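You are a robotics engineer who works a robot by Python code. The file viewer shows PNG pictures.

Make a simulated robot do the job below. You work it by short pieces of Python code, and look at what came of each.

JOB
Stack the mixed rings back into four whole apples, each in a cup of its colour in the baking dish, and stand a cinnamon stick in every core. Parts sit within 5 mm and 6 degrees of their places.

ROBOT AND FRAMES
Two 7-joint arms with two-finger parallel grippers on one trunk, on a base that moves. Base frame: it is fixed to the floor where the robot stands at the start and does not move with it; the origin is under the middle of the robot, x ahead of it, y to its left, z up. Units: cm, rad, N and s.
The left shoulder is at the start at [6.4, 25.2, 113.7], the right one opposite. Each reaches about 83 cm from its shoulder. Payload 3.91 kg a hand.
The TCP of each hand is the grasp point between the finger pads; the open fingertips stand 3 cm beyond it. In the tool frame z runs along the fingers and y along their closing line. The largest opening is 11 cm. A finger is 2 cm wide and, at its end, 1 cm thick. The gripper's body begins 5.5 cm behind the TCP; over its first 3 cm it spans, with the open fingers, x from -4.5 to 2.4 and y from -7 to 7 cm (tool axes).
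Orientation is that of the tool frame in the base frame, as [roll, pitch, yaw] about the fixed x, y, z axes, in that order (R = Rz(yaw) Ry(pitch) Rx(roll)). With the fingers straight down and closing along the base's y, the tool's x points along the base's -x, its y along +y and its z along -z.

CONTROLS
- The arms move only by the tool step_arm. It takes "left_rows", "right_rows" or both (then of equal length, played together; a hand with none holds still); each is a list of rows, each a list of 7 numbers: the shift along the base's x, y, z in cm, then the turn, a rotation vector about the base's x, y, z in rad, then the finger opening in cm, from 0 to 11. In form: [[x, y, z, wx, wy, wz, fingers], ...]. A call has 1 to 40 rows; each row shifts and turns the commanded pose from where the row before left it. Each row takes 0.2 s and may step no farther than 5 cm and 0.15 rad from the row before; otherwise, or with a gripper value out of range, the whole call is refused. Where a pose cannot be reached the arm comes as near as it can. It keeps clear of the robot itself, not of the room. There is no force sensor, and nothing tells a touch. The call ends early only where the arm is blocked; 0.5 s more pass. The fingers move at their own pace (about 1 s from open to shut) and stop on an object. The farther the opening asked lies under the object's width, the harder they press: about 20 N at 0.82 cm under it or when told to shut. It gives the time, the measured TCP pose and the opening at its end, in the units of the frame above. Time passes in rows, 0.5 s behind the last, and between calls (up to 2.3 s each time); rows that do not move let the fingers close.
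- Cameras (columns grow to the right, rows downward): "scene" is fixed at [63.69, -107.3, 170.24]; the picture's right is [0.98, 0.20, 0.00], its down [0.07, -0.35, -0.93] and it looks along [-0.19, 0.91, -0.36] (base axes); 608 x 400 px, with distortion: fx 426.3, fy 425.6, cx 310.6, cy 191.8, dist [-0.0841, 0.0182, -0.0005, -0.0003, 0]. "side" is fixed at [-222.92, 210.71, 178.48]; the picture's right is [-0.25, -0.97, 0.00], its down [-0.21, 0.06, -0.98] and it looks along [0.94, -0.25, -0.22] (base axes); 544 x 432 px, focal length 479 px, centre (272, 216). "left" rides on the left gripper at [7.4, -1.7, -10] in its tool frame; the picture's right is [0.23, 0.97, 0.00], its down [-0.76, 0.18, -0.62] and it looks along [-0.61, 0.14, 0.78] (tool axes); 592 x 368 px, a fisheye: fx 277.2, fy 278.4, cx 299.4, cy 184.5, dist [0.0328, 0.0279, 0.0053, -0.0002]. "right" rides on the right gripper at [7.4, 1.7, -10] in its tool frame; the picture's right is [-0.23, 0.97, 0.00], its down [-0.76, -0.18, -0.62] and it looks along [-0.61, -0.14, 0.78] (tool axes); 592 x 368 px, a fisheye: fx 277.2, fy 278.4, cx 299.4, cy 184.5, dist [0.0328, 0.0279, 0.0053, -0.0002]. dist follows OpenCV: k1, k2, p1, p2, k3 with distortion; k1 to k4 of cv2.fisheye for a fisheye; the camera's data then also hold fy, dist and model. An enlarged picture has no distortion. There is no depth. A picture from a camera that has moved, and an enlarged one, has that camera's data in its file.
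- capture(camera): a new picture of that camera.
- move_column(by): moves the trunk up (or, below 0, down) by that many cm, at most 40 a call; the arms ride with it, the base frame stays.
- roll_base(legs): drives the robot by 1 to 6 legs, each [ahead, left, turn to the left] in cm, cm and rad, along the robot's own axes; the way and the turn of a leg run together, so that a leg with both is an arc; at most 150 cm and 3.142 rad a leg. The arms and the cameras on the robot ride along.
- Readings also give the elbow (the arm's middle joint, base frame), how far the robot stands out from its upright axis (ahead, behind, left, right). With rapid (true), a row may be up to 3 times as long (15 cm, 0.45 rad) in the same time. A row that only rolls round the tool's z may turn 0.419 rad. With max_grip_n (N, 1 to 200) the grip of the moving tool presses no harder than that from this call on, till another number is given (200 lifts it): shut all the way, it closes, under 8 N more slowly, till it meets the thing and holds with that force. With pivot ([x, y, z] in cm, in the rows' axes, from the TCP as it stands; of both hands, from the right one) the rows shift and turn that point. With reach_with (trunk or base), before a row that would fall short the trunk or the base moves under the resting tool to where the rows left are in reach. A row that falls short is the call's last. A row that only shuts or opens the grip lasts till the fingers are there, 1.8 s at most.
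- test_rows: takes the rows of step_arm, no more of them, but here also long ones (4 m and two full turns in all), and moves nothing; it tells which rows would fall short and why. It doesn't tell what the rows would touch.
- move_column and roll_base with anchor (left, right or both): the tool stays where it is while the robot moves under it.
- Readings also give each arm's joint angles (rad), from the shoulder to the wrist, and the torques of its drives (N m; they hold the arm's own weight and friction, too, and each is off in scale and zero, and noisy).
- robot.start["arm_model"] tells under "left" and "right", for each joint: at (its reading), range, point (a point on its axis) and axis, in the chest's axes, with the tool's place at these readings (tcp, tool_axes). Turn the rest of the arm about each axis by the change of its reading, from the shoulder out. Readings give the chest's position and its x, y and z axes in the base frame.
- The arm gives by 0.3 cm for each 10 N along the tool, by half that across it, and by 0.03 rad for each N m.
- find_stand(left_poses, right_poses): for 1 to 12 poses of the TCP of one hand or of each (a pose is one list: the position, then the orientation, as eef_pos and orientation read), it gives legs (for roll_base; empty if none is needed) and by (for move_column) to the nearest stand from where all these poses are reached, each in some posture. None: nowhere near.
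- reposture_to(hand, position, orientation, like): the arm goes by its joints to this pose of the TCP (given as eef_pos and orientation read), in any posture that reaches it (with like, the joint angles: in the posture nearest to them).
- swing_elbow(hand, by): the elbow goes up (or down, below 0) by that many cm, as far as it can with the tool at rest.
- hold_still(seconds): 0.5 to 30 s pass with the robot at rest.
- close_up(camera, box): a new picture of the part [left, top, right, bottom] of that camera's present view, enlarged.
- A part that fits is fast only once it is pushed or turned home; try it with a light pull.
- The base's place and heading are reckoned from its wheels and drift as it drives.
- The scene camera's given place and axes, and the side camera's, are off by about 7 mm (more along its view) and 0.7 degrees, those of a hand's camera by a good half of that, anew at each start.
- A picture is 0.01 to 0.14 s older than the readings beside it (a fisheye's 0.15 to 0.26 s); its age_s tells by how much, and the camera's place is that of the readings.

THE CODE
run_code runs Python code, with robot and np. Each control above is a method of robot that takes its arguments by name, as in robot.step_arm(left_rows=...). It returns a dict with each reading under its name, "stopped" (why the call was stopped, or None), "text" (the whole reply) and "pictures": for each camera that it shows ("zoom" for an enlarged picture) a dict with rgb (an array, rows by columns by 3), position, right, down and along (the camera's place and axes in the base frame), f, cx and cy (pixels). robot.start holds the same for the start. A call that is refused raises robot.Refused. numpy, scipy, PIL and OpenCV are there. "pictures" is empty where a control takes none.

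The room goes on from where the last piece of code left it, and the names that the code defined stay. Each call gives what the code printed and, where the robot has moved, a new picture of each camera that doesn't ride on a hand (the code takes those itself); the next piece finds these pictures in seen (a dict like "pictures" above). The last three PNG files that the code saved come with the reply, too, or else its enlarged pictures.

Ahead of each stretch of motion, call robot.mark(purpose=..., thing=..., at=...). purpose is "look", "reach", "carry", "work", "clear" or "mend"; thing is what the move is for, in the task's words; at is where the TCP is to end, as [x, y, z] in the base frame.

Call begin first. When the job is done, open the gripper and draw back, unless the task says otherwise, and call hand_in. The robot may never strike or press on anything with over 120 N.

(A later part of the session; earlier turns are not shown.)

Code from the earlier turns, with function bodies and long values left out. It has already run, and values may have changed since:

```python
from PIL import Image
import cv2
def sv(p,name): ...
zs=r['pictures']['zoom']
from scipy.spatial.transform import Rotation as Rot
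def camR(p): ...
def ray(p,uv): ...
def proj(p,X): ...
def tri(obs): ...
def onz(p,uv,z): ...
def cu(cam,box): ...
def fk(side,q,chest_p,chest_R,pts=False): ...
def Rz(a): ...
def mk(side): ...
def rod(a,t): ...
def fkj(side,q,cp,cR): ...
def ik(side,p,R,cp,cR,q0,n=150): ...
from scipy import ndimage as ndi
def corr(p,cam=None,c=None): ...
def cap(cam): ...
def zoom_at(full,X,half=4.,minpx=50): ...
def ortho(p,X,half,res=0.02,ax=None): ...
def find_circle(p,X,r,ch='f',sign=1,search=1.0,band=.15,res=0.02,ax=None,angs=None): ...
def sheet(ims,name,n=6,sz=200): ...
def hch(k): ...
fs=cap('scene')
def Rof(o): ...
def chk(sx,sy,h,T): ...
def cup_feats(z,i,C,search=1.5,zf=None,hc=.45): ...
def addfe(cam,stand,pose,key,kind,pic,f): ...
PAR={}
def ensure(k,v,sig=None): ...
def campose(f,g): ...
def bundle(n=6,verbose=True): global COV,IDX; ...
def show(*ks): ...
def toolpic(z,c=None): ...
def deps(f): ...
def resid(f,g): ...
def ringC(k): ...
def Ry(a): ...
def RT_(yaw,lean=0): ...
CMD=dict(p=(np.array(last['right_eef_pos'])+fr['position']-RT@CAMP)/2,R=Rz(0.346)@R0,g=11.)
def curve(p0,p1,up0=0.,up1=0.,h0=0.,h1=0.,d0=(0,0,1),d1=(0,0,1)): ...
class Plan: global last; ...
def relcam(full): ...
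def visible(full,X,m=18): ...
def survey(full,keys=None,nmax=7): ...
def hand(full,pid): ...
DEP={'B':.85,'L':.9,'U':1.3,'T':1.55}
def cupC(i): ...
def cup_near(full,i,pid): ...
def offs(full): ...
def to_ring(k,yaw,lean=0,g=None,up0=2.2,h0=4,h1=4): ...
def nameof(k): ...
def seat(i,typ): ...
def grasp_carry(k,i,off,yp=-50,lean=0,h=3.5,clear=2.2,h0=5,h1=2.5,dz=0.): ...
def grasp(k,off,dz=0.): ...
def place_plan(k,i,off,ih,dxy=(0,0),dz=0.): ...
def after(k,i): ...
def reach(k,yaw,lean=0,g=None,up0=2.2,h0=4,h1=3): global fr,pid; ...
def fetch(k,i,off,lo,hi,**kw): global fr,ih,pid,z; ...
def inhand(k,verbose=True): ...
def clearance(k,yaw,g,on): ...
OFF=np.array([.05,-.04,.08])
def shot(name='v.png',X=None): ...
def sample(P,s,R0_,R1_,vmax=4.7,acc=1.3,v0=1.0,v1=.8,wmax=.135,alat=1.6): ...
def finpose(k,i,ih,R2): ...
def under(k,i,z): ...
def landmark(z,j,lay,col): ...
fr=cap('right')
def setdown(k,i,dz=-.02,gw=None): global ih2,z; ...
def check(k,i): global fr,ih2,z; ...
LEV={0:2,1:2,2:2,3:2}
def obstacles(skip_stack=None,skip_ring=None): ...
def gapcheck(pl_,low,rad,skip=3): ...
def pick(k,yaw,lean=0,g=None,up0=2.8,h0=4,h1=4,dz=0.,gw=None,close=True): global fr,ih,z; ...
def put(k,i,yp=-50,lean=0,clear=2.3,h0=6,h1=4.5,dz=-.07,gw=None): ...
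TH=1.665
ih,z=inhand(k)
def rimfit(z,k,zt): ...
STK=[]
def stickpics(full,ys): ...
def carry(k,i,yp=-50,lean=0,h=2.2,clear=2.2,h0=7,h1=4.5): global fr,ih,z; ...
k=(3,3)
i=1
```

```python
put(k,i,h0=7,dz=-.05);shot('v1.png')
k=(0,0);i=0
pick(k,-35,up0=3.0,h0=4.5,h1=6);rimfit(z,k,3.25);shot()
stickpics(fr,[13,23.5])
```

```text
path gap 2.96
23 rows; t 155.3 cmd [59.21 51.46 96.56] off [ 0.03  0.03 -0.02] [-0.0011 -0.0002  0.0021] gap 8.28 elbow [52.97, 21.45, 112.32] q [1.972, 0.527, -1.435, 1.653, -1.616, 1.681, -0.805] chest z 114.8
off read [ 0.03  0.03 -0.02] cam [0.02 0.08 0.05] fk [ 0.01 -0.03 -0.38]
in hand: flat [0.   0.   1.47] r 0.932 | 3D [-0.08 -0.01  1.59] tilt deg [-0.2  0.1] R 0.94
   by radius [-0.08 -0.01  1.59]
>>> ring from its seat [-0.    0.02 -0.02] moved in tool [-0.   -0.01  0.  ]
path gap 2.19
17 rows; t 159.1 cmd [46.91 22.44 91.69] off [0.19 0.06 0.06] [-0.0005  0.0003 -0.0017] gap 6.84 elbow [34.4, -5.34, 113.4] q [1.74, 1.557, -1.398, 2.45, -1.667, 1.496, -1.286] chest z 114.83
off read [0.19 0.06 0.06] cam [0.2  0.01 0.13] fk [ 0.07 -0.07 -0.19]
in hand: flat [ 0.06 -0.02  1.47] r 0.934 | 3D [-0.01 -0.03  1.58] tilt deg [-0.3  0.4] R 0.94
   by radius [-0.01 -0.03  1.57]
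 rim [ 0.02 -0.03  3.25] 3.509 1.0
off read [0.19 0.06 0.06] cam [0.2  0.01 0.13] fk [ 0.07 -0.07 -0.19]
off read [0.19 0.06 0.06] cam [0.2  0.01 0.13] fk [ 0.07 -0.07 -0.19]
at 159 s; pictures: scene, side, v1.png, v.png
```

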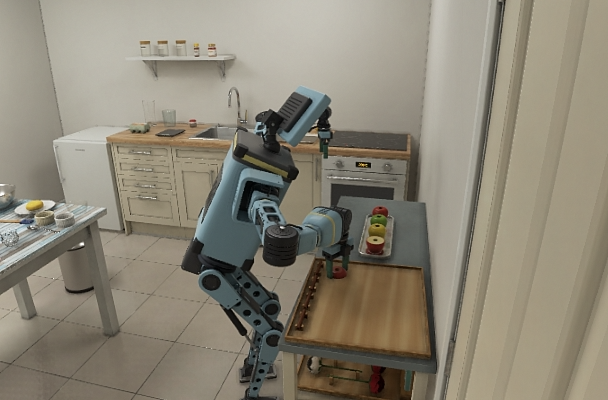

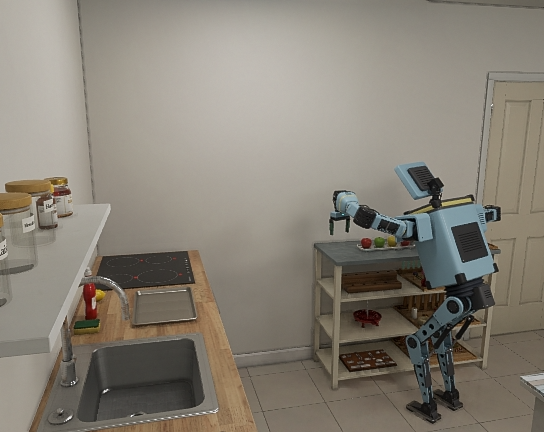

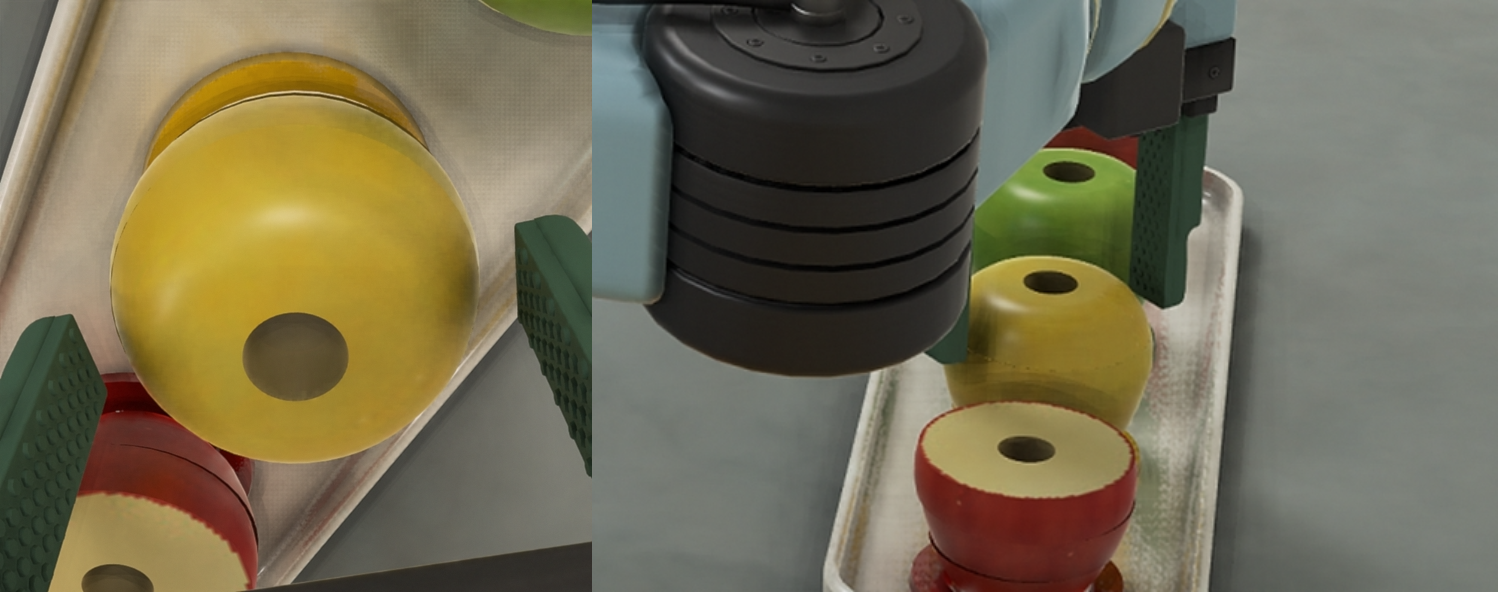

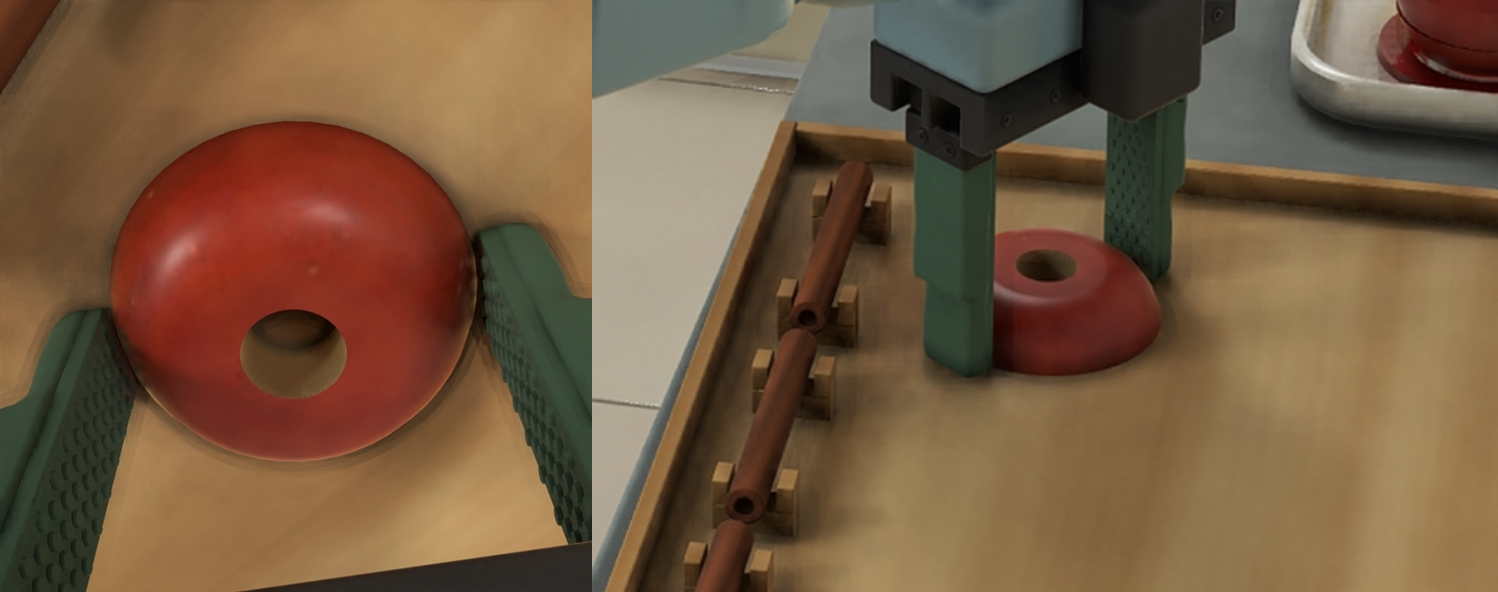

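```python
put(k,i,h0=7,h1=3.5,dz=-.05);shot('v1.png')
SY=[-7.9,2.55,13.0,23.45]
ims=[]
for s in STK:
    im,g=ortho(corr(s['pic']),[40.4,s['y'],89.7],6,0.02);ims.append(im[::-1,150:450])
    print(s['y'],s['pic']['position'])
Image.fromarray(np.hstack(ims)).save('v.png')
SS=[]
for b in ([296,308,320,334],[302,290,324,312],[307,274,329,296],[311,258,333,280]):
    p=cu('scene',b);p['cam']='scene';SS.append(p)
Image.fromarray(np.vstack([np.hstack([SS[0]['rgb'],SS[1]['rgb']]),np.hstack([SS[2]['rgb'],SS[3]['rgb']])])).save('v2.png')
```

```text
path gap 3.09
15 rows; t 162.5 cmd [59.12 41.83 96.51] off [ 0.27 -0.02  0.07] [0.0027 0.003  0.0031] gap 8.26 elbow [50.89, 12.29, 111.62] q [1.929, 0.808, -1.384, 1.861, -1.606, 1.695, -0.881] chest z 114.72
off read [ 0.27 -0.02  0.07] cam [ 0.17 -0.11  0.15] fk [ 0.1  -0.08 -0.35]
in hand: flat [ 0.13 -0.01  1.47] r 0.938 | 3D [ 0.09 -0.02  1.53] tilt deg [-0.3  0.2] R 0.94
   by radius [ 0.09 -0.02  1.52]
>>> ring from its seat [-0.04  0.11 -0.  ] moved in tool [0.07 0.01 0.  ]
-8 [ 41.21   6.12 101.92]
2.5 [ 41.21   6.12 101.92]
2.5 [ 39.25  16.61 101.84]
13 [ 39.25  16.61 101.84]
13 [ 42.06  28.06 101.85]
23.5 [ 42.06  28.06 101.85]
at 163 s; pictures: scene, side, v1.png, v.png, v2.png
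```

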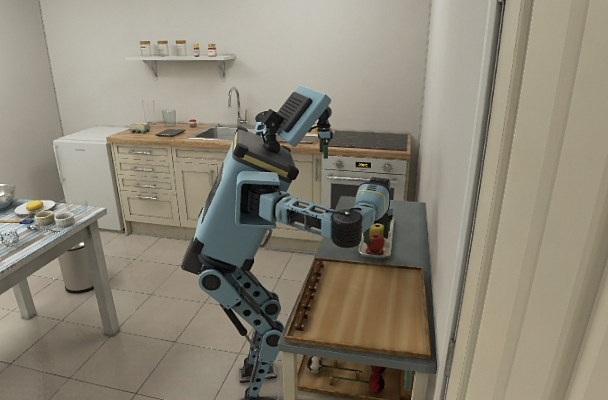

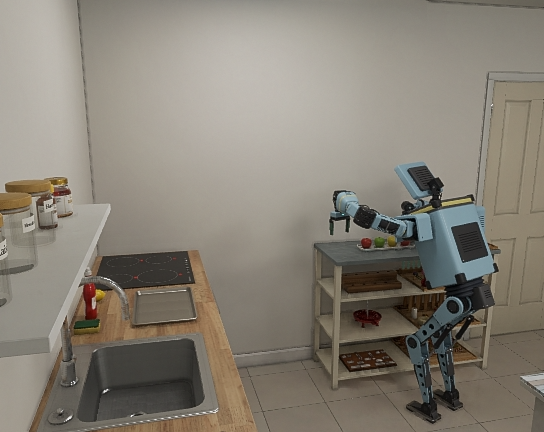

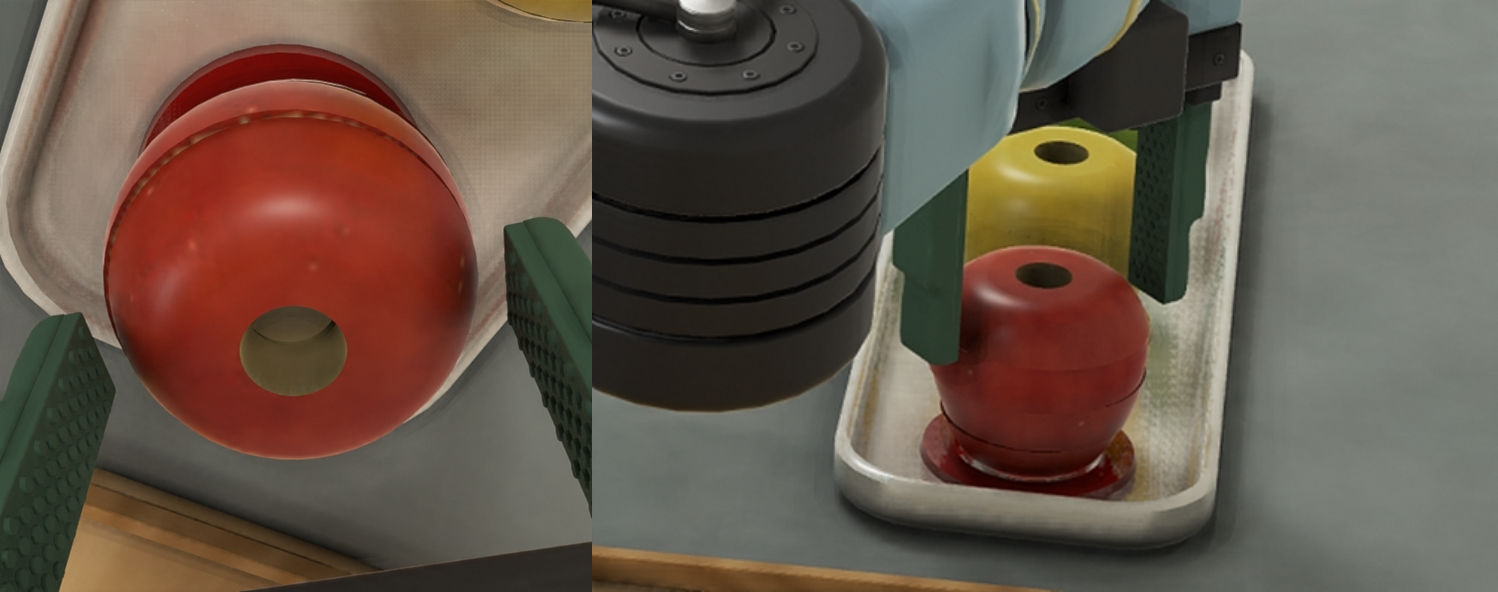

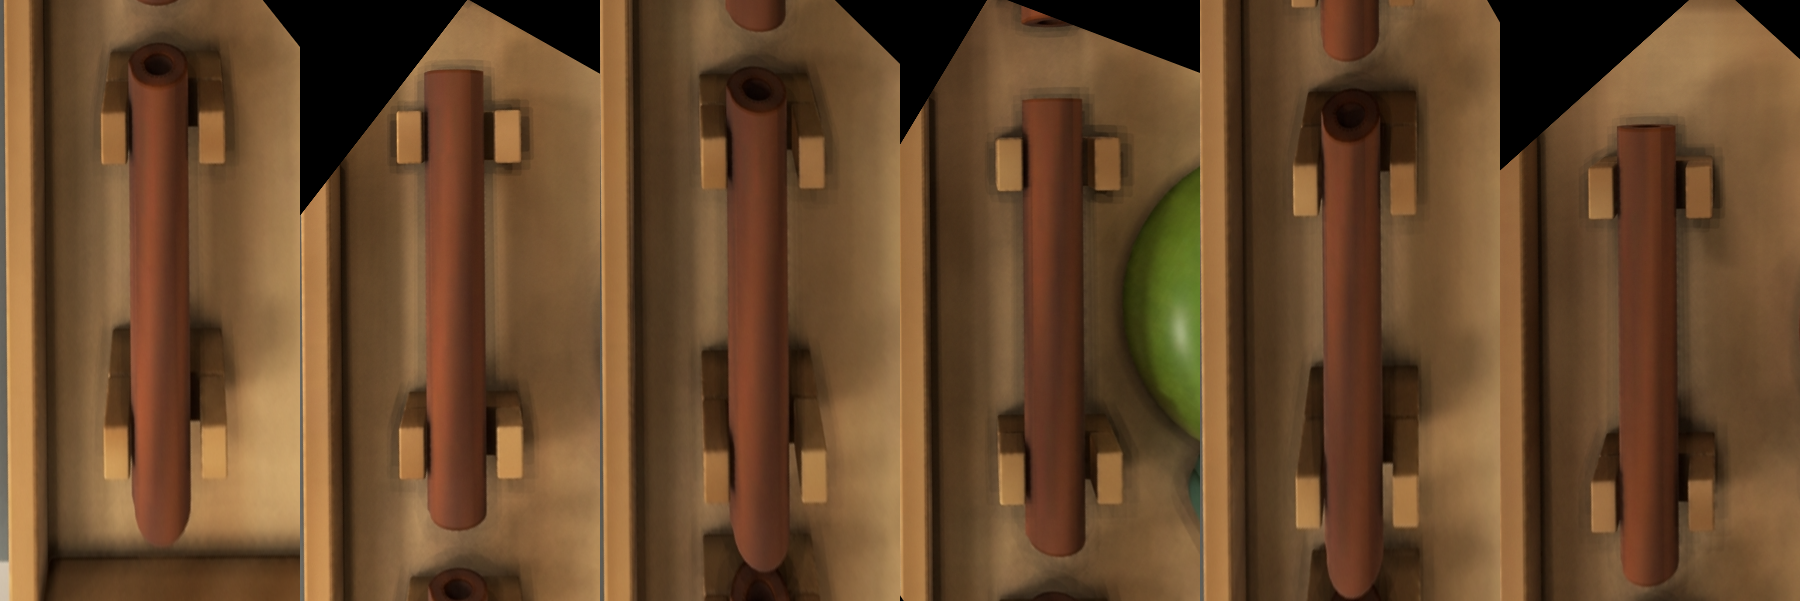

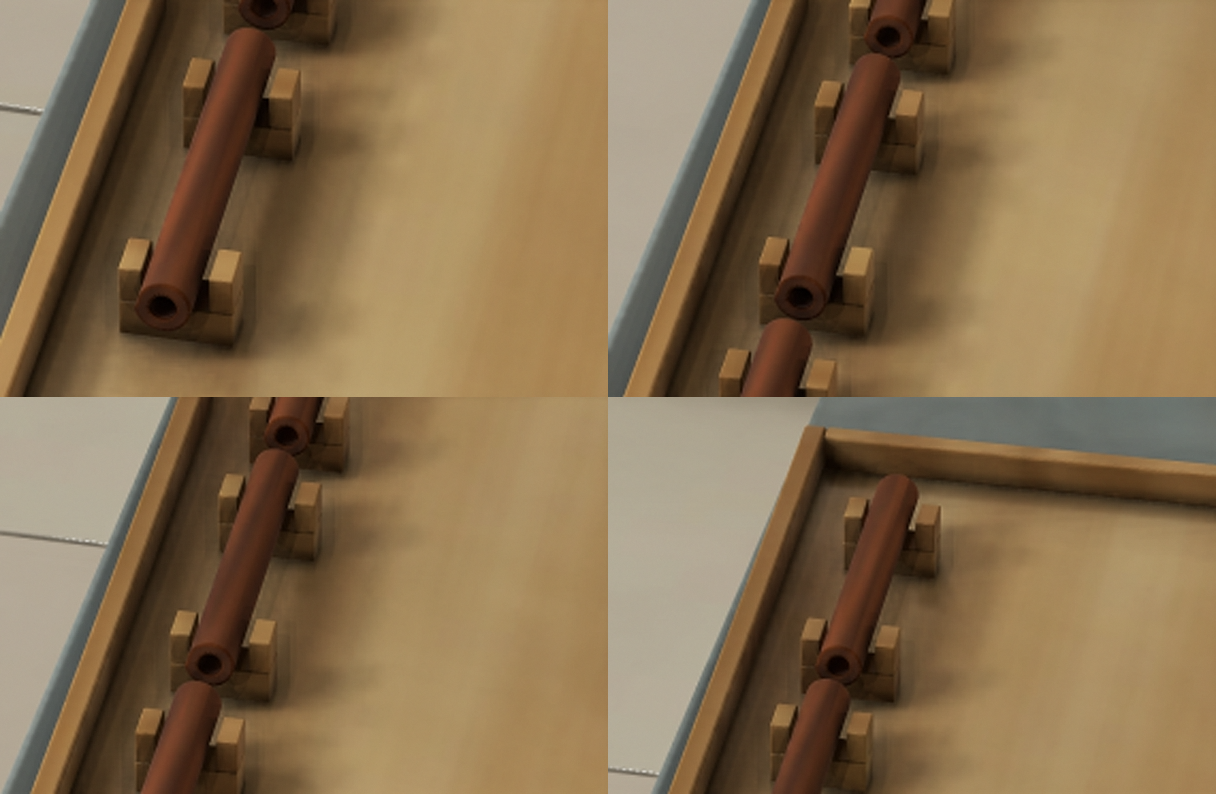

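```python
def o2w(s,col,row,zp=89.7):   # pixel of the sheet above -> picture pixel
    X=[40.4+(col-150)*.02,s['y']+(299.5-row)*.02,zp];p=corr(s['pic']);return p,proj(p,X)[0]
print('end1',tri([o2w(STK[1],154,70),o2w(STK[2],156,92)]))
print('end2',tri([o2w(STK[3],152,99),o2w(STK[4],150,116)]))
print('post1',tri([o2w(STK[1],195,162),o2w(STK[2],199,187)]),tri([o2w(STK[1],197,477),o2w(STK[2],202,502)]))
print('post2',tri([o2w(STK[3],195,190),o2w(STK[4],191,214)]),tri([o2w(STK[3],197,503),o2w(STK[4],193,527)]))
for j,(c,r) in enumerate([(162,305),(800-608,297),(209,664-397),(838-608,664-397)]): print('near end',j,onz(corr(SS[j]),[(c,r)],90.17).round(2))
def Rx(a): return Rot.from_euler('x',a).as_matrix()
def Rpick(al,be=0): return Ry(np.radians(be))@Rx(-np.radians(al))@RT_(-90)
def Rput(al,psi): return Rz(np.radians(psi-90))@Rx(np.radians(90-al))@RT_(-90)
print(Rpick(25).round(2),Rput(25,60).round(2))
AL=25
PP=[(np.array([40.5,y,90.2])-Rpick(AL)[:,2]*2.5,Rpick(AL)) for y in(-5.85,4.15,14.15,24.15)]+[(cupC(j)+[0,0,8]-Rput(AL,55)[:,2]*2.5,Rput(AL,55)) for j in range(4)]
for p,R in PP:
    print(p.round(1),robot.test_rows(right_rows=[[0,0,8,0,0,0,8],list(p-CMD['p']-[0,0,8])+list(Rot.from_matrix(R@CMD['R'].T).as_rotvec())+[3]])['text'][:300])
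print(robot.find_stand(right_poses=[list(p)+list(Rot.from_matrix(R).as_euler('xyz')) for p,R in PP])['text'])
```

```text
end1 (array([40.4797844 ,  7.04305164, 90.17729141]), [np.float64(0.02), np.float64(0.02)])
end2 (array([40.41990288, 16.99002334, 90.0337392 ]), [np.float64(0.02), np.float64(0.02)])
post1 (array([41.27892526,  5.28218663, 90.24566583]), [np.float64(0.01), np.float64(0.01)]) (array([41.32641813, -0.73050171, 90.24788129]), [np.float64(0.0), np.float64(0.0)])
post2 (array([41.22711149, 15.23519472, 90.16966689]), [np.float64(0.02), np.float64(0.02)]) (array([41.26623326,  9.21315874, 90.16310103]), [np.float64(0.02), np.float64(0.02)])
near end 0 [[ 40.7  -11.52  90.17]]
near end 1 [[40.63 -1.6  90.17]]
near end 2 [[40.55  8.36 90.17]]
near end 3 [[40.45 18.4  90.17]]
[[-0.    1.    0.  ]
 [ 0.91  0.   -0.42]
 [-0.42 -0.   -0.91]] [[ 0.21  0.87  0.45]
 [ 0.37 -0.5   0.78]
 [ 0.91  0.   -0.42]]
[40.5 -4.8 92.5] every row is in reach
[40.5  5.2 92.5] right hand would fall short: row 2 (row 2: joint 4 at its end (1 is at the shoulder); short by 11.9 cm and 0.227 rad; the last pose is in reach with the trunk moved by 5.0 cm; with reach_with the robot looks for a place from which the rows are in reach)
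[40.5 15.2 92.5] right hand would fall short: row 2 (row 2: joint 4 at its end (1 is at the shoulder); short by 9.5 cm and 0.227 rad; the last pose is in reach with the trunk moved by 10.0 cm; with reach_with the robot looks for a place from which the rows are in reach)
[40.5 25.2 92.5] right hand would fall short: row 2 (row 2: joint 4 at its end (1 is at the shoulder); short by 4.7 cm and 0.14 rad; the last pose is in reach with the trunk moved by 5.0 cm; with reach_with the robot looks for a place from which the rows are in reach)
[57.8 39.9 97.5] every row is in reach
[58.  49.5 97.5] every row is in reach
[58.2 59.1 97.5] every row is in reach
[58.3 68.7 97.5] every row is in reach
legs: []
by: 10.0
at 163 s; pictures: scene, side
```

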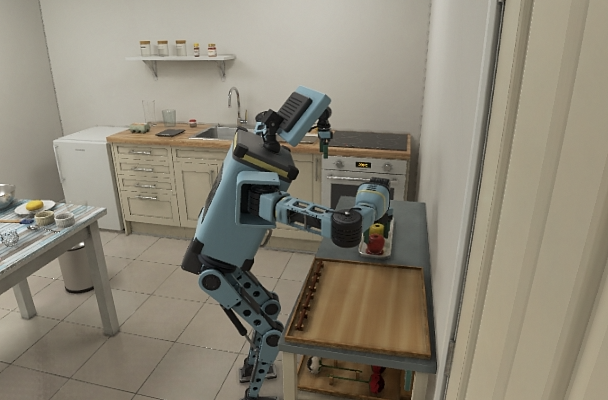

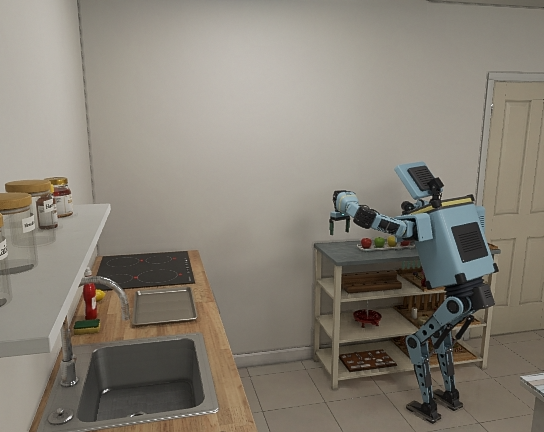

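```python
robot.mark(purpose='clear',thing='red apple',at=[float(v) for v in CMD['p']+[0,0,10]])
last=robot.move_column(by=10);print(last['text'])
fr=cap('right');fl=cap('left');Image.fromarray(np.hstack([fr['rgb'],fl['rgb']])).save('v.png')
print(relcam(fr))
```

```text
time: 164.3
left_eef_pos: [27.85, 103.9, 121.59]
left_orientation: [3.141, -0.005, -2.794]
left_finger_gap: 10.99
left_joint angles: [-0.188, 2.117, 0.408, 1.667, 2.073, -1.515, 0.291]
left_joint torques: [10.51, 10.0, 6.9, -3.88, -0.11, 0.18, 0.04]
left_elbow: [-2.77, 99.53, 140.82]
right_eef_pos: [59.24, 41.94, 106.46]
right_orientation: [3.137, -0.003, 2.272]
right_finger_gap: 8.26
right_joint angles: [1.557, 0.703, -1.283, 1.651, -1.705, 1.74, -1.009]
right_joint torques: [17.26, 1.04, 8.01, 0.93, -0.01, -0.15, 0.06]
right_elbow: [47.21, 13.91, 120.76]
trunk travel left (down, up): [-50.1, 1.4]
robot x, y, heading: [5.23, 45.76, 0.346]
stands out: [55.3, 28.0, 60.6, 52.0]
chest position: [4.8, 45.95, 125.23]
chest axes: [[0.9258, 0.3339, -0.1773], [-0.3393, 0.9407, -0.0001], [0.1668, 0.0603, 0.9841]]
(array([  7.38296666,   1.73925055, -10.10001539]), array([  7.36087153,   1.8333138 , -20.07916218]), array([ 0.00344271, -0.00031115,  0.00423232]))
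at 164 s; pictures: scene, side, v.png
```

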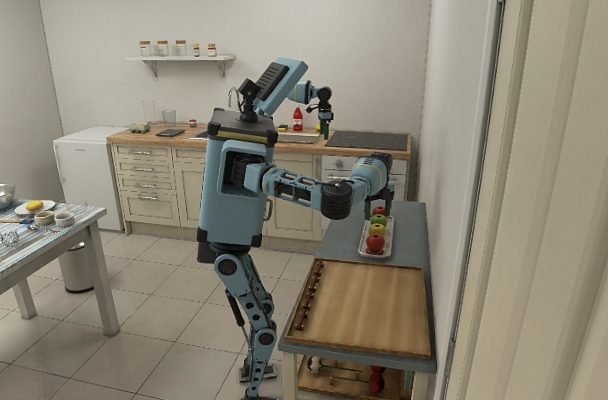

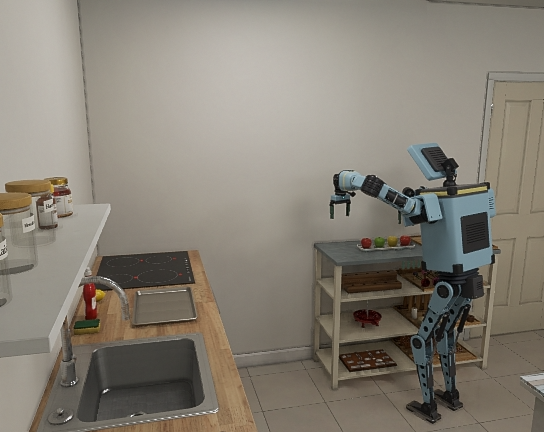

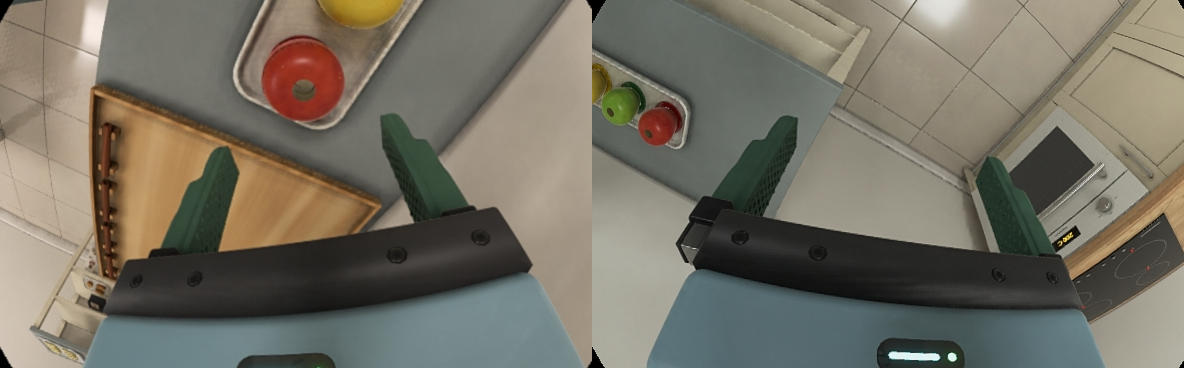

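```python
CMD['p']=CMD['p']+[0,0,9.95]
cpm=np.array(last['chest position']);cRm=np.array(last['chest axes']).T
COL={0:'r',1:'y',2:'g',3:'r'};ZT=PAR['zf']['v'][0]+4*TH
HS={};vis=[]
for j in range(4):
    C=cupC(j)+[0,0,4*TH];zz=zoom_at(fs,C,2.5,minpx=30);f=find_circle(corr(zz),C,.94,COL[j],search=.8);HS[j]=f['C'];vis.append(f['vis'])
    print(j,(f['C']-C).round(2),f['r'].round(3),round(f['q'],2))
sa=cu('scene',[352,195,404,262]);sa['cam']='scene';sv(sa,'v1.png')
AL=20;PSI=30;EZ=2.45;SC=1.15
STICK={0:[40.58,-7.2,90.11],1:[40.5,2.79,90.11],2:[40.43,12.76,90.11],3:[40.35,22.74,90.11]}
RP=Rz(np.radians(.45))@Rpick(AL)
def gpose(j): return np.array(STICK[j])+[0,SC,0]-RP[:,2]*EZ
j=3
robot.mark(purpose='reach',thing='cinnamon stick',at=[float(v) for v in gpose(j)])
pl_=Plan().go(gpose(j)-OFF+[0,0,3.0],RP,2.1,h0=0.,h1=4,up1=.6,vk=dict(v1=.15,acc=1.1));print(np.array(pl_.pts).round(1).tolist())
pl_.add(pl_.p-[0,0,.02],pl_.R,pl_.g)
pl_.run()
fr=cap('right');offs(fr);z=cu('right',[190,0,430,240]);z['cam']='right';shot()
```

```text
0 [0.13 0.07 0.  ] 0.944 1.0
1 [0.02 0.07 0.  ] 0.939 1.0
2 [0.   0.04 0.  ] 0.94 0.99
3 [0.03 0.05 0.  ] 0.942 1.0
[[58.5, 41.2, 106.2], [57.2, 40.1, 105.7], [55.2, 38.3, 105.0], [52.6, 35.9, 103.9], [49.5, 33.1, 102.6], [46.5, 30.4, 101.2], [44.0, 28.1, 99.8], [42.2, 26.5, 98.5], [40.9, 25.4, 97.4], [40.4, 24.8, 96.4], [40.3, 24.8, 95.6], [40.3, 24.8, 95.3]]
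13 rows; t 167.1 cmd [40.29 24.77 95.31] off [0.02 0.01 0.16] [-0.0039  0.0015  0.0008] gap 2.16 elbow [39.19, 0.62, 116.59] q [1.234, 1.131, -1.457, 2.398, -1.965, 1.843, 0.037] chest z 125.22
off read [0.02 0.01 0.16] cam [ 0.07 -0.06  0.15] fk [0.06 0.15 0.12]
at 167 s; pictures: scene, side, v1.png, v.png
```

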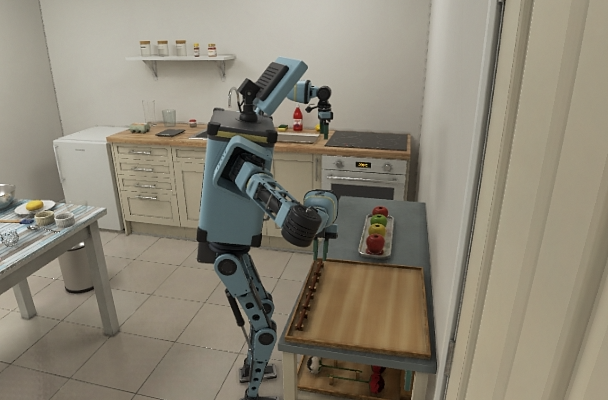

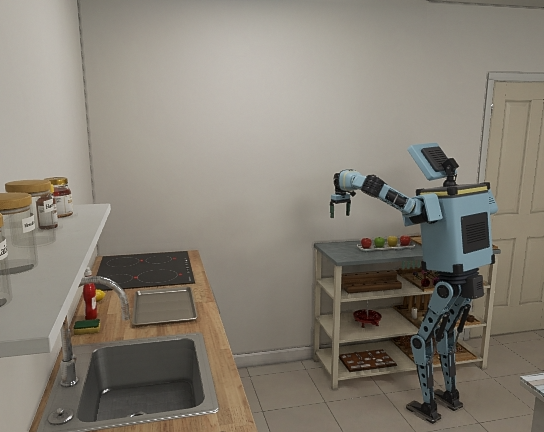

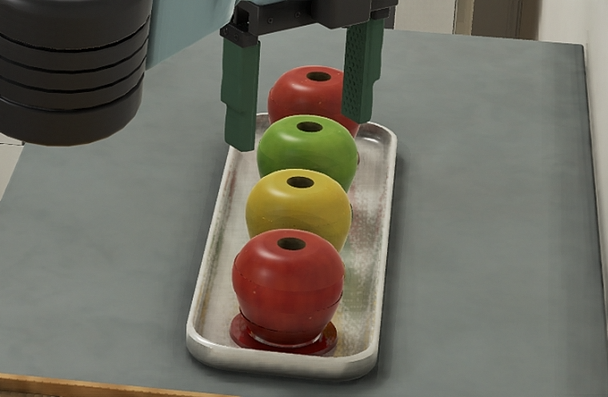

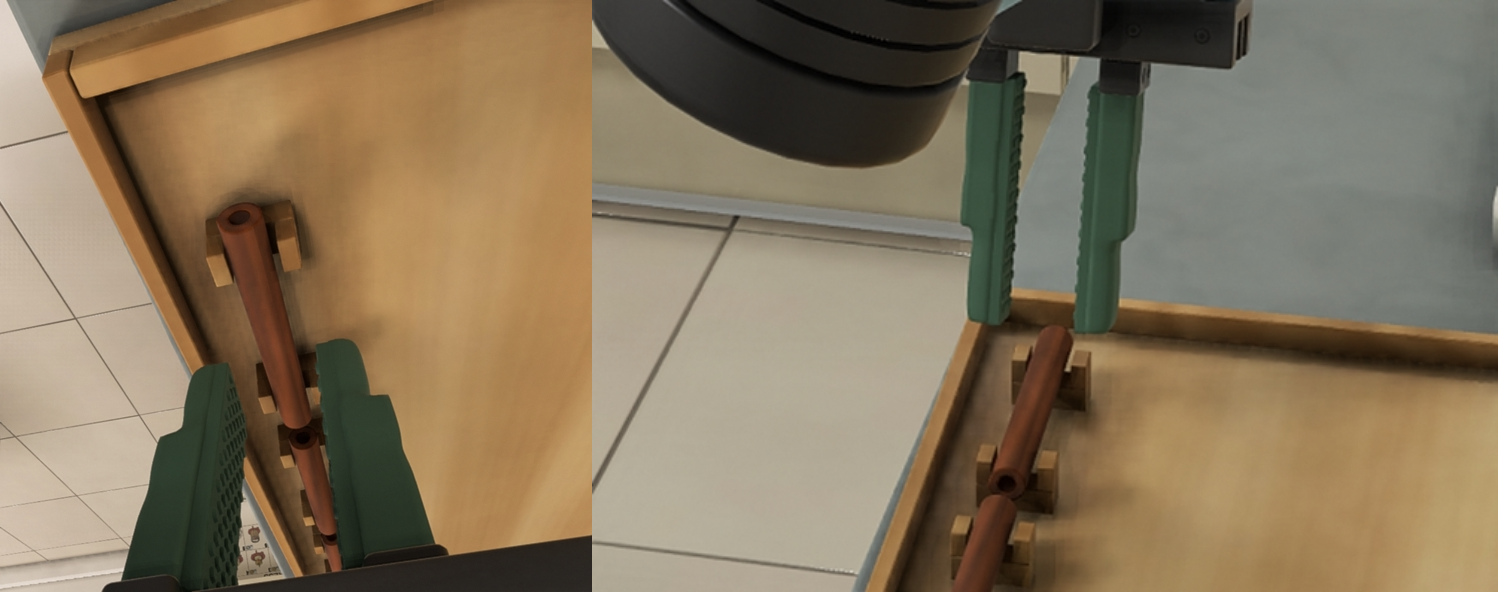

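```python
OFF=np.array([.06,-.02,.13])
def wpic(z):
    q=toolpic(z);R=CMD['R'];w=dict(q);w['position']=CMD['p']+OFF+R@q['position']
    for a in('right','down','along'): w[a]=R@q[a]
    return w
def stickfit(z,j):
    w=wpic(z);C=np.array(STICK[j])+[0,4.25,0];ax=(np.array([1,0,0.]),np.array([0,0,1.]))
    f=find_circle(w,C,.25,[1,0,0],sign=1,search=.5,band=.08,res=.01,ax=ax)
    if f: print('end hole',(f['C']-C).round(2),f['r'].round(3),round(f['q'],2))
    return f
zz=zoom_at(fr,np.array(STICK[j])+[0,4,0],1.5,minpx=60);f=stickfit(zz,j)
w=wpic(z);im=z['rgb'].copy()
for s_ in(-4.25,4.25):
    for u in proj(w,[np.array(STICK[j])+[.55*np.cos(a),s_,.55*np.sin(a)] for a in np.arange(24)*np.pi/12]): cv2.circle(im,tuple(int(round(v)) for v in u),1,(0,255,255),-1)
for u in proj(w,[np.array(STICK[j])+[x,s_,.1] for x in(-1.17,-.67,.77,1.27) for s_ in(2.5,3.5)]): cv2.circle(im,tuple(int(round(v)) for v in u),1,(0,255,0),-1)
Image.fromarray(np.hstack([cv2.resize(im[150:450,150:450],(600,600)),cv2.resize(f['vis'],(600,600))])).save('v.png')
```

```text
end hole [-0.12  0.   -0.11] 0.278 1.0
at 167 s; pictures: v.png
```

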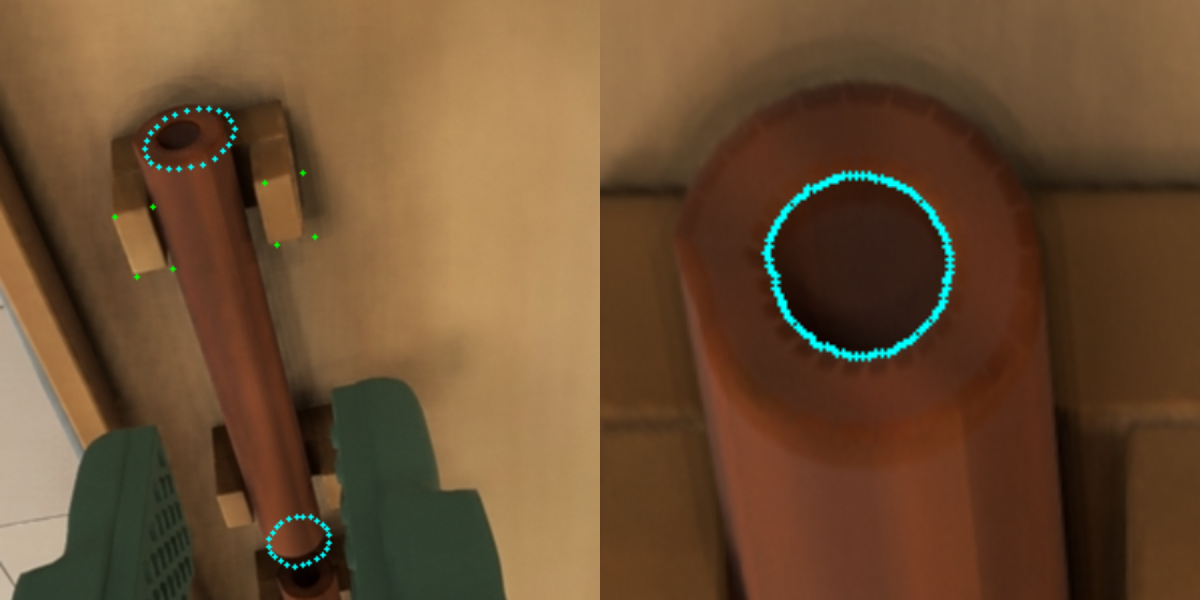

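```python
for j_ in STICK: STICK[j_][0]-=.1
Plan().go(gpose(j)-OFF,up1=2.,vk=dict(v1=.25,acc=1.1)).wait(1).grip(.35).run()
fr=cap('right');offs(fr);z=cu('right',[190,0,430,240]);z['cam']='right';shot()
zz=zoom_at(fr,np.array(STICK[j])+[0,4,0],1.5,minpx=60);f=stickfit(zz,j)
```

```text
6 rows; t 169.1 cmd [40.18 24.75 92.28] off [0.02 0.14 0.14] [-0.0019  0.0004  0.0042] gap 1.08 elbow [38.56, 1.02, 115.92] q [1.176, 1.115, -1.497, 2.354, -2.051, 1.791, 0.028] chest z 125.22
off read [0.02 0.14 0.14] cam [0.06 0.06 0.18] fk [0.05 0.07 0.1 ]
end hole [-0.01  0.    0.05] 0.278 1.0
at 169 s; pictures: scene, side, v.png
```

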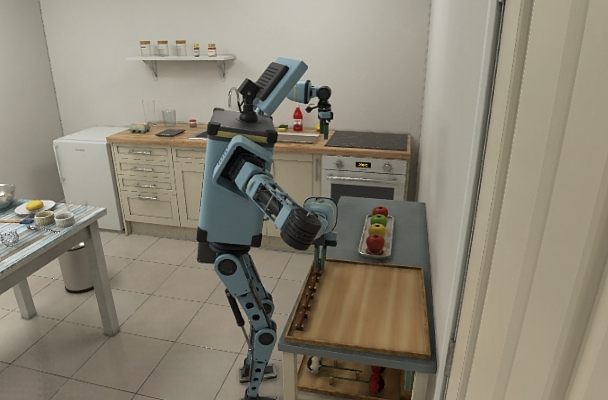

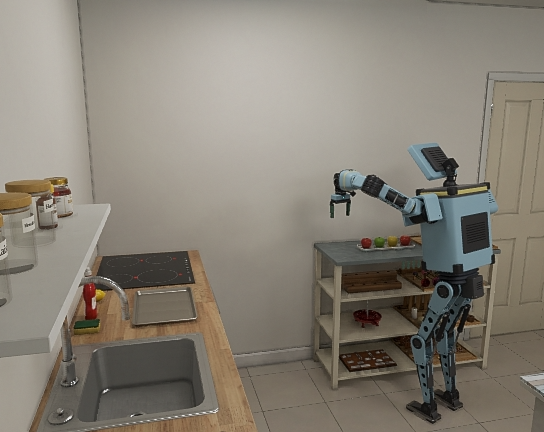

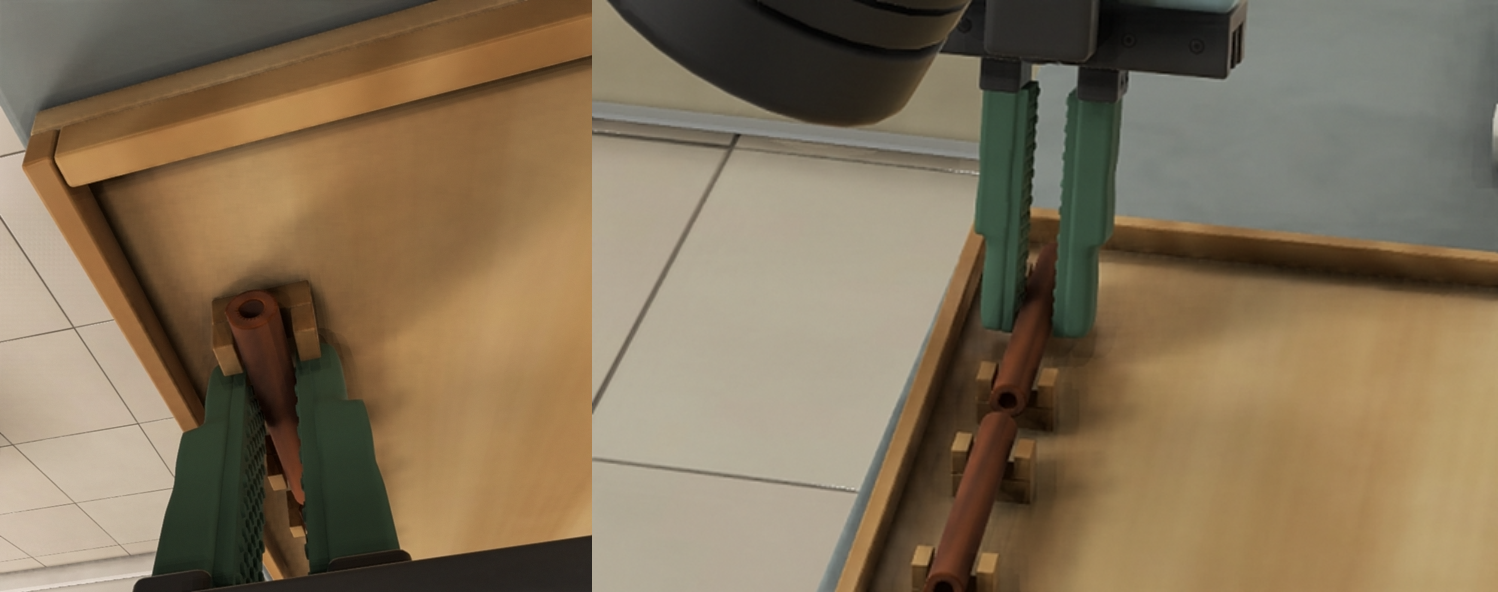

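```python
UT=Rpick(AL).T@[0,1,0];GT=np.array([0,-.02,EZ]);LOW=GT-UT*(4.25+SC);HIGH=GT+UT*(4.25-SC)
RQ=Rput(AL,PSI)
AIM={0:(.07,.09),1:(0,.04),2:(0,.02),3:(0,.1)}
def ipose(i,h): return cupC(i)+[AIM[i][0],AIM[i][1],4*TH+h]-RQ@LOW
BODY=np.array([[x,y,zz] for x in(-2.4,2.4) for y in np.linspace(-7,7,8) for zz in(-5.5,-8.5)]+[[-4.5,y,zz] for y in(-2,2) for zz in(-5.5,-9.5)]+[[x,y,3.2] for x in(-1,1) for y in(-2,2)]+[[7.4+a,1.7+b,-10+c] for a in(-2.5,2.5) for b in(-2.5,2.5) for c in(-2,2.5)])
DONE=set()
def scene_gap(pl_,pts,skip=None):
    p=CMD['p'].copy();R=CMD['R'].copy();out=[]
    for row in pl_.rows:
        m=99
        for t in(.25,.5,.75,1):
            Rt=Rot.from_rotvec(np.array(row[3:6])*t).as_matrix()@R;X=p+OFF+np.array(row[:3])*t+pts@Rt.T
            for a in range(4):
                d=np.linalg.norm(X[:,:2]-cupC(a)[:2],axis=1)
                if a!=skip: m=min(m,np.hypot(np.maximum(d-3.2,0),np.maximum(X[:,2]-ZT,0)).min())
                if a in DONE: m=min(m,np.hypot(np.maximum(d-.9,0),np.maximum(X[:,2]-ZT-1.9,0)).min())
        out.append((round(float(m),1),round(float(X[:,2].min()),1)));p=p+row[:3];R=Rt
    return out
i=3
pl_=Plan().go(ipose(i,1.2)-OFF,RQ,up0=1.8,h0=11,h1=3.5,up1=.5,vk=dict(v1=.15,acc=1.2));pl_.add(pl_.p-[0,0,.02],pl_.R,pl_.g)
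print(np.array(pl_.pts).round(1).tolist());print(scene_gap(pl_,np.array([LOW,HIGH])));print(scene_gap(pl_,BODY));print(pl_.test())
```

```text
[[40.2, 24.7, 93.3], [40.3, 25.0, 95.4], [40.9, 26.5, 97.6], [42.0, 29.3, 99.5], [43.2, 32.5, 100.9], [44.4, 35.6, 101.8], [45.6, 38.8, 102.6], [46.9, 41.9, 103.2], [48.1, 45.1, 103.7], [49.3, 48.3, 104.0], [50.6, 51.4, 104.3], [51.8, 54.6, 104.5], [53.0, 57.7, 104.6], [54.3, 60.9, 104.6], [55.4, 63.9, 104.4], [56.4, 66.3, 104.2], [57.0, 68.0, 103.8], [57.4, 69.1, 103.4], [57.6, 69.5, 102.7], [57.6, 69.5, 102.4], [57.6, 69.5, 102.4]]
[(20.8, 91.1), (20.6, 93.2), (19.0, 95.1), (16.5, 96.4), (14.1, 97.2), (12.3, 97.7), (11.3, 97.9), (10.4, 98.0), (8.7, 98.1), (8.0, 98.2), (6.5, 98.2), (5.2, 98.2), (5.0, 98.2), (3.2, 98.1), (3.1, 98.0), (2.9, 97.9), (2.6, 97.6), (2.2, 97.3), (1.5, 96.6), (1.2, 96.3), (1.2, 96.2)]
[(12.5, 90.1), (12.7, 92.1), (13.0, 94.4), (13.3, 96.2), (13.3, 97.5), (10.9, 98.5), (9.2, 99.1), (8.4, 99.6), (8.1, 100.1), (8.1, 100.5), (7.2, 100.9), (7.1, 101.2), (7.2, 101.5), (7.0, 101.8), (7.1, 101.9), (6.8, 101.9), (6.7, 101.8), (6.4, 101.3), (5.8, 100.5), (5.4, 100.2), (5.4, 100.1)]
every row is in reach
at 169 s; pictures: scene, side
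```

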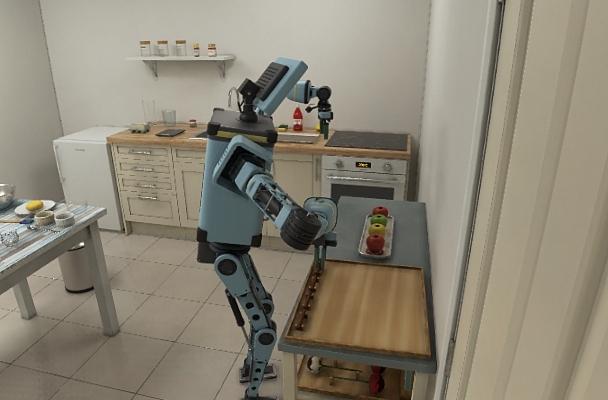

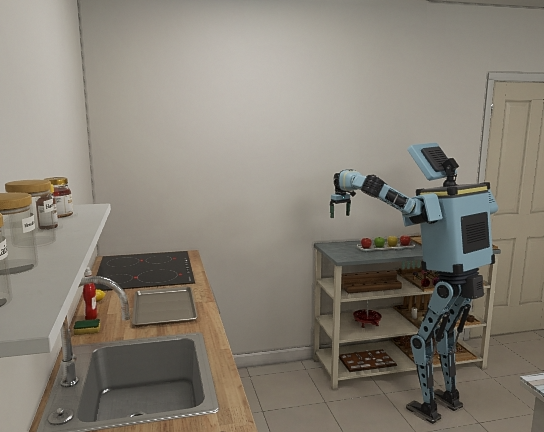

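```python
robot.mark(purpose='carry',thing='cinnamon stick',at=[float(v) for v in ipose(i,-3.85)])
pl_.run()
def stickview(i,name='v.png'):
    global fr,z,zs,zl
    fr=cap('right');offs(fr);z=cu('right',[190,40,430,280]);z['cam']='right'
    zs=zoom_at(fs,cupC(i)+[0,0,10],9);zs['cam']='scene'
    C=cupC(i)+[0,0,4*TH];ax=(np.array([1,0,0.]),np.array([0,0,1.]))
    a,g=ortho(corr(zs),np.array([C[0],C[1],C[2]+3]),5.92,.02,ax);a=a[::-1].copy()
    fl=cap('left');zl=zoom_at(fl,C+[0,0,3],7)
    ims=[z['rgb'],cv2.resize(a,(592,592))]
    if zl is not None: ims.append(cv2.resize(zl['rgb'],(592,592)))
    Image.fromarray(np.hstack(ims)).save(name)
stickview(i)
```

```text
21 rows; t 173.8 cmd [ 57.59  69.47 102.36] off [0.05 0.01 0.05] [-0.0002  0.0007  0.002 ] gap 1.08 elbow [45.99, 36.15, 127.24] q [1.881, 0.016, -2.224, 1.6, -2.862, 1.164, 2.145] chest z 125.22
off read [0.05 0.01 0.05] cam [0.09 0.05 0.26] fk [0.1  0.07 0.45]
at 174 s; pictures: scene, side, v.png
```

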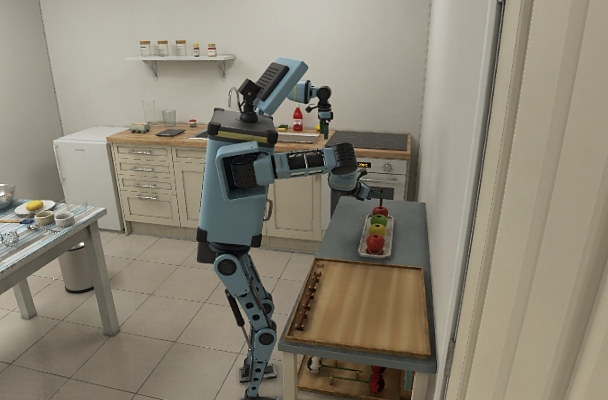

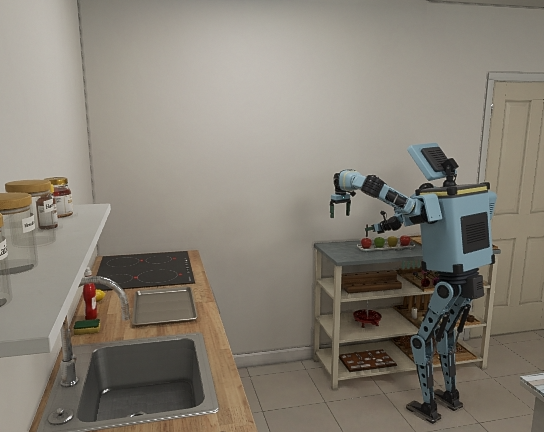

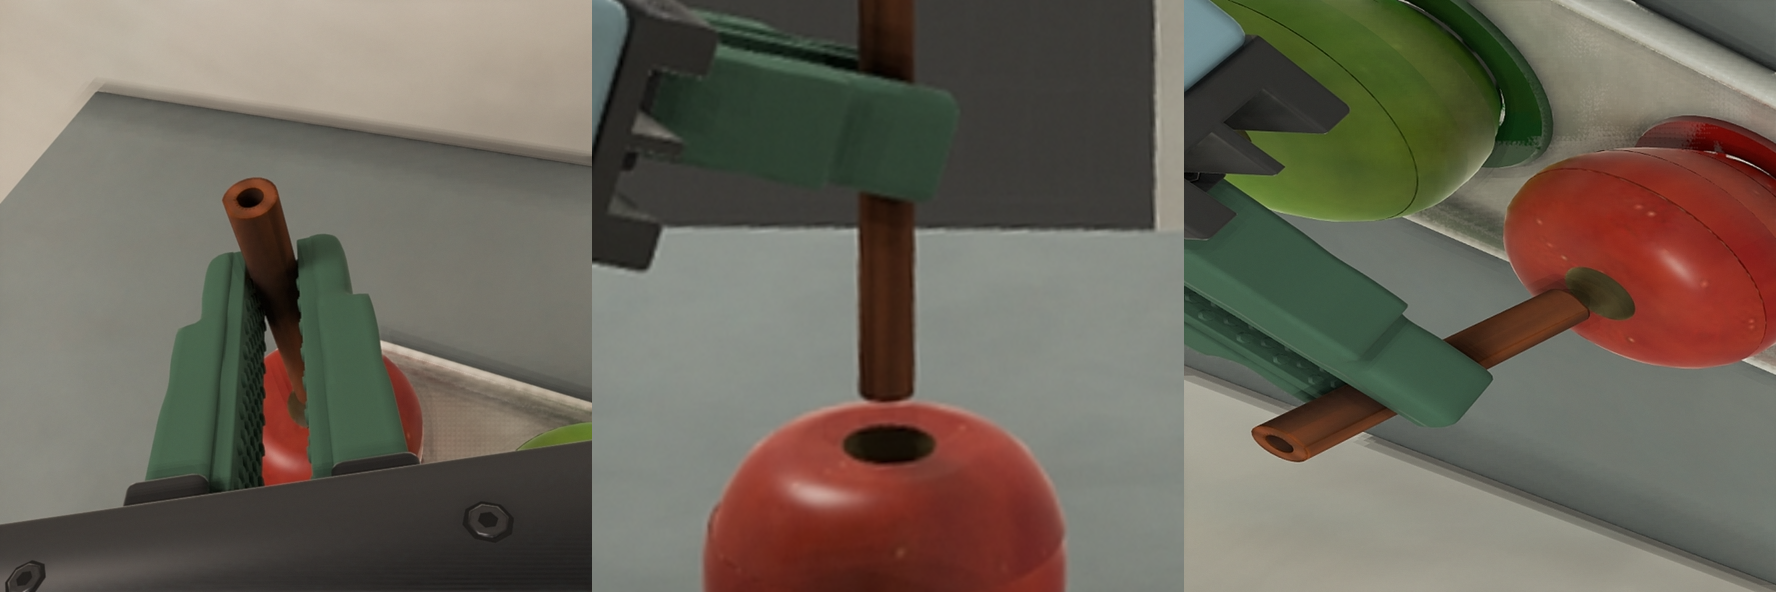

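```python
def sideview(pic,i,HC,name=None):
    """picture on the upright plane through the core that faces the camera; stick edges at some heights"""
    q=corr(pic);v=HC-q['position'];v[2]=0;v/=np.linalg.norm(v);e=np.array([v[1],-v[0],0])
    a,g=ortho(q,HC+[0,0,3],4,.02,(e,np.array([0,0,1.])));out=[]
    W=ndi.gaussian_filter(a.astype(float)@[1,-.7,-.3],(4,1.2));gx=np.gradient(W,axis=1)
    for h in(2.0,3.0,4.0):
        r=int((h-3+4)/.02);seg=gx[r,140:261];l=seg[:60].argmax();rr=60+seg[60:].argmin();out.append((h,round(g[140]+(l+rr)*.01,2),round((rr-l)*.02,2)))
    a=a.copy();a[:,200]=(0,255,255)
    print('across',e.round(2),out);return a[::-1]
C=cupC(i)+[0,0,4*TH];f=find_circle(corr(zl),C,.94,COL[i],search=.8);print(f['C']-C,f['r'],f['q'])
sheet([sideview(zl,i,f['C']),sideview(zs,i,HS[i]),f['vis']],'v.png',3,450)
pl_=Plan().go(ipose(i,-3.85)-OFF,up1=4.,vk=dict(v0=.6,v1=.3,acc=.8,vmax=1.1));print(len(pl_.rows),pl_.test(),scene_gap(pl_,BODY)[-1])
```

```text
[0.34544016 0.16103399 0.        ] 0.9486232574093573 0.9555555555555556
across [-0.59 -0.81  0.  ] [(2.0, np.float64(0.12), np.float64(1.12)), (3.0, np.float64(0.12), np.float64(1.12)), (4.0, np.float64(0.12), np.float64(1.12))]
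across [1.   0.02 0.  ] [(2.0, np.float64(-0.07), np.float64(1.1)), (3.0, np.float64(-0.07), np.float64(1.1)), (4.0, np.float64(-0.06), np.float64(1.12))]
6 every row is in reach (0.4, 95.1)
at 174 s; pictures: scene, side, v.png
```

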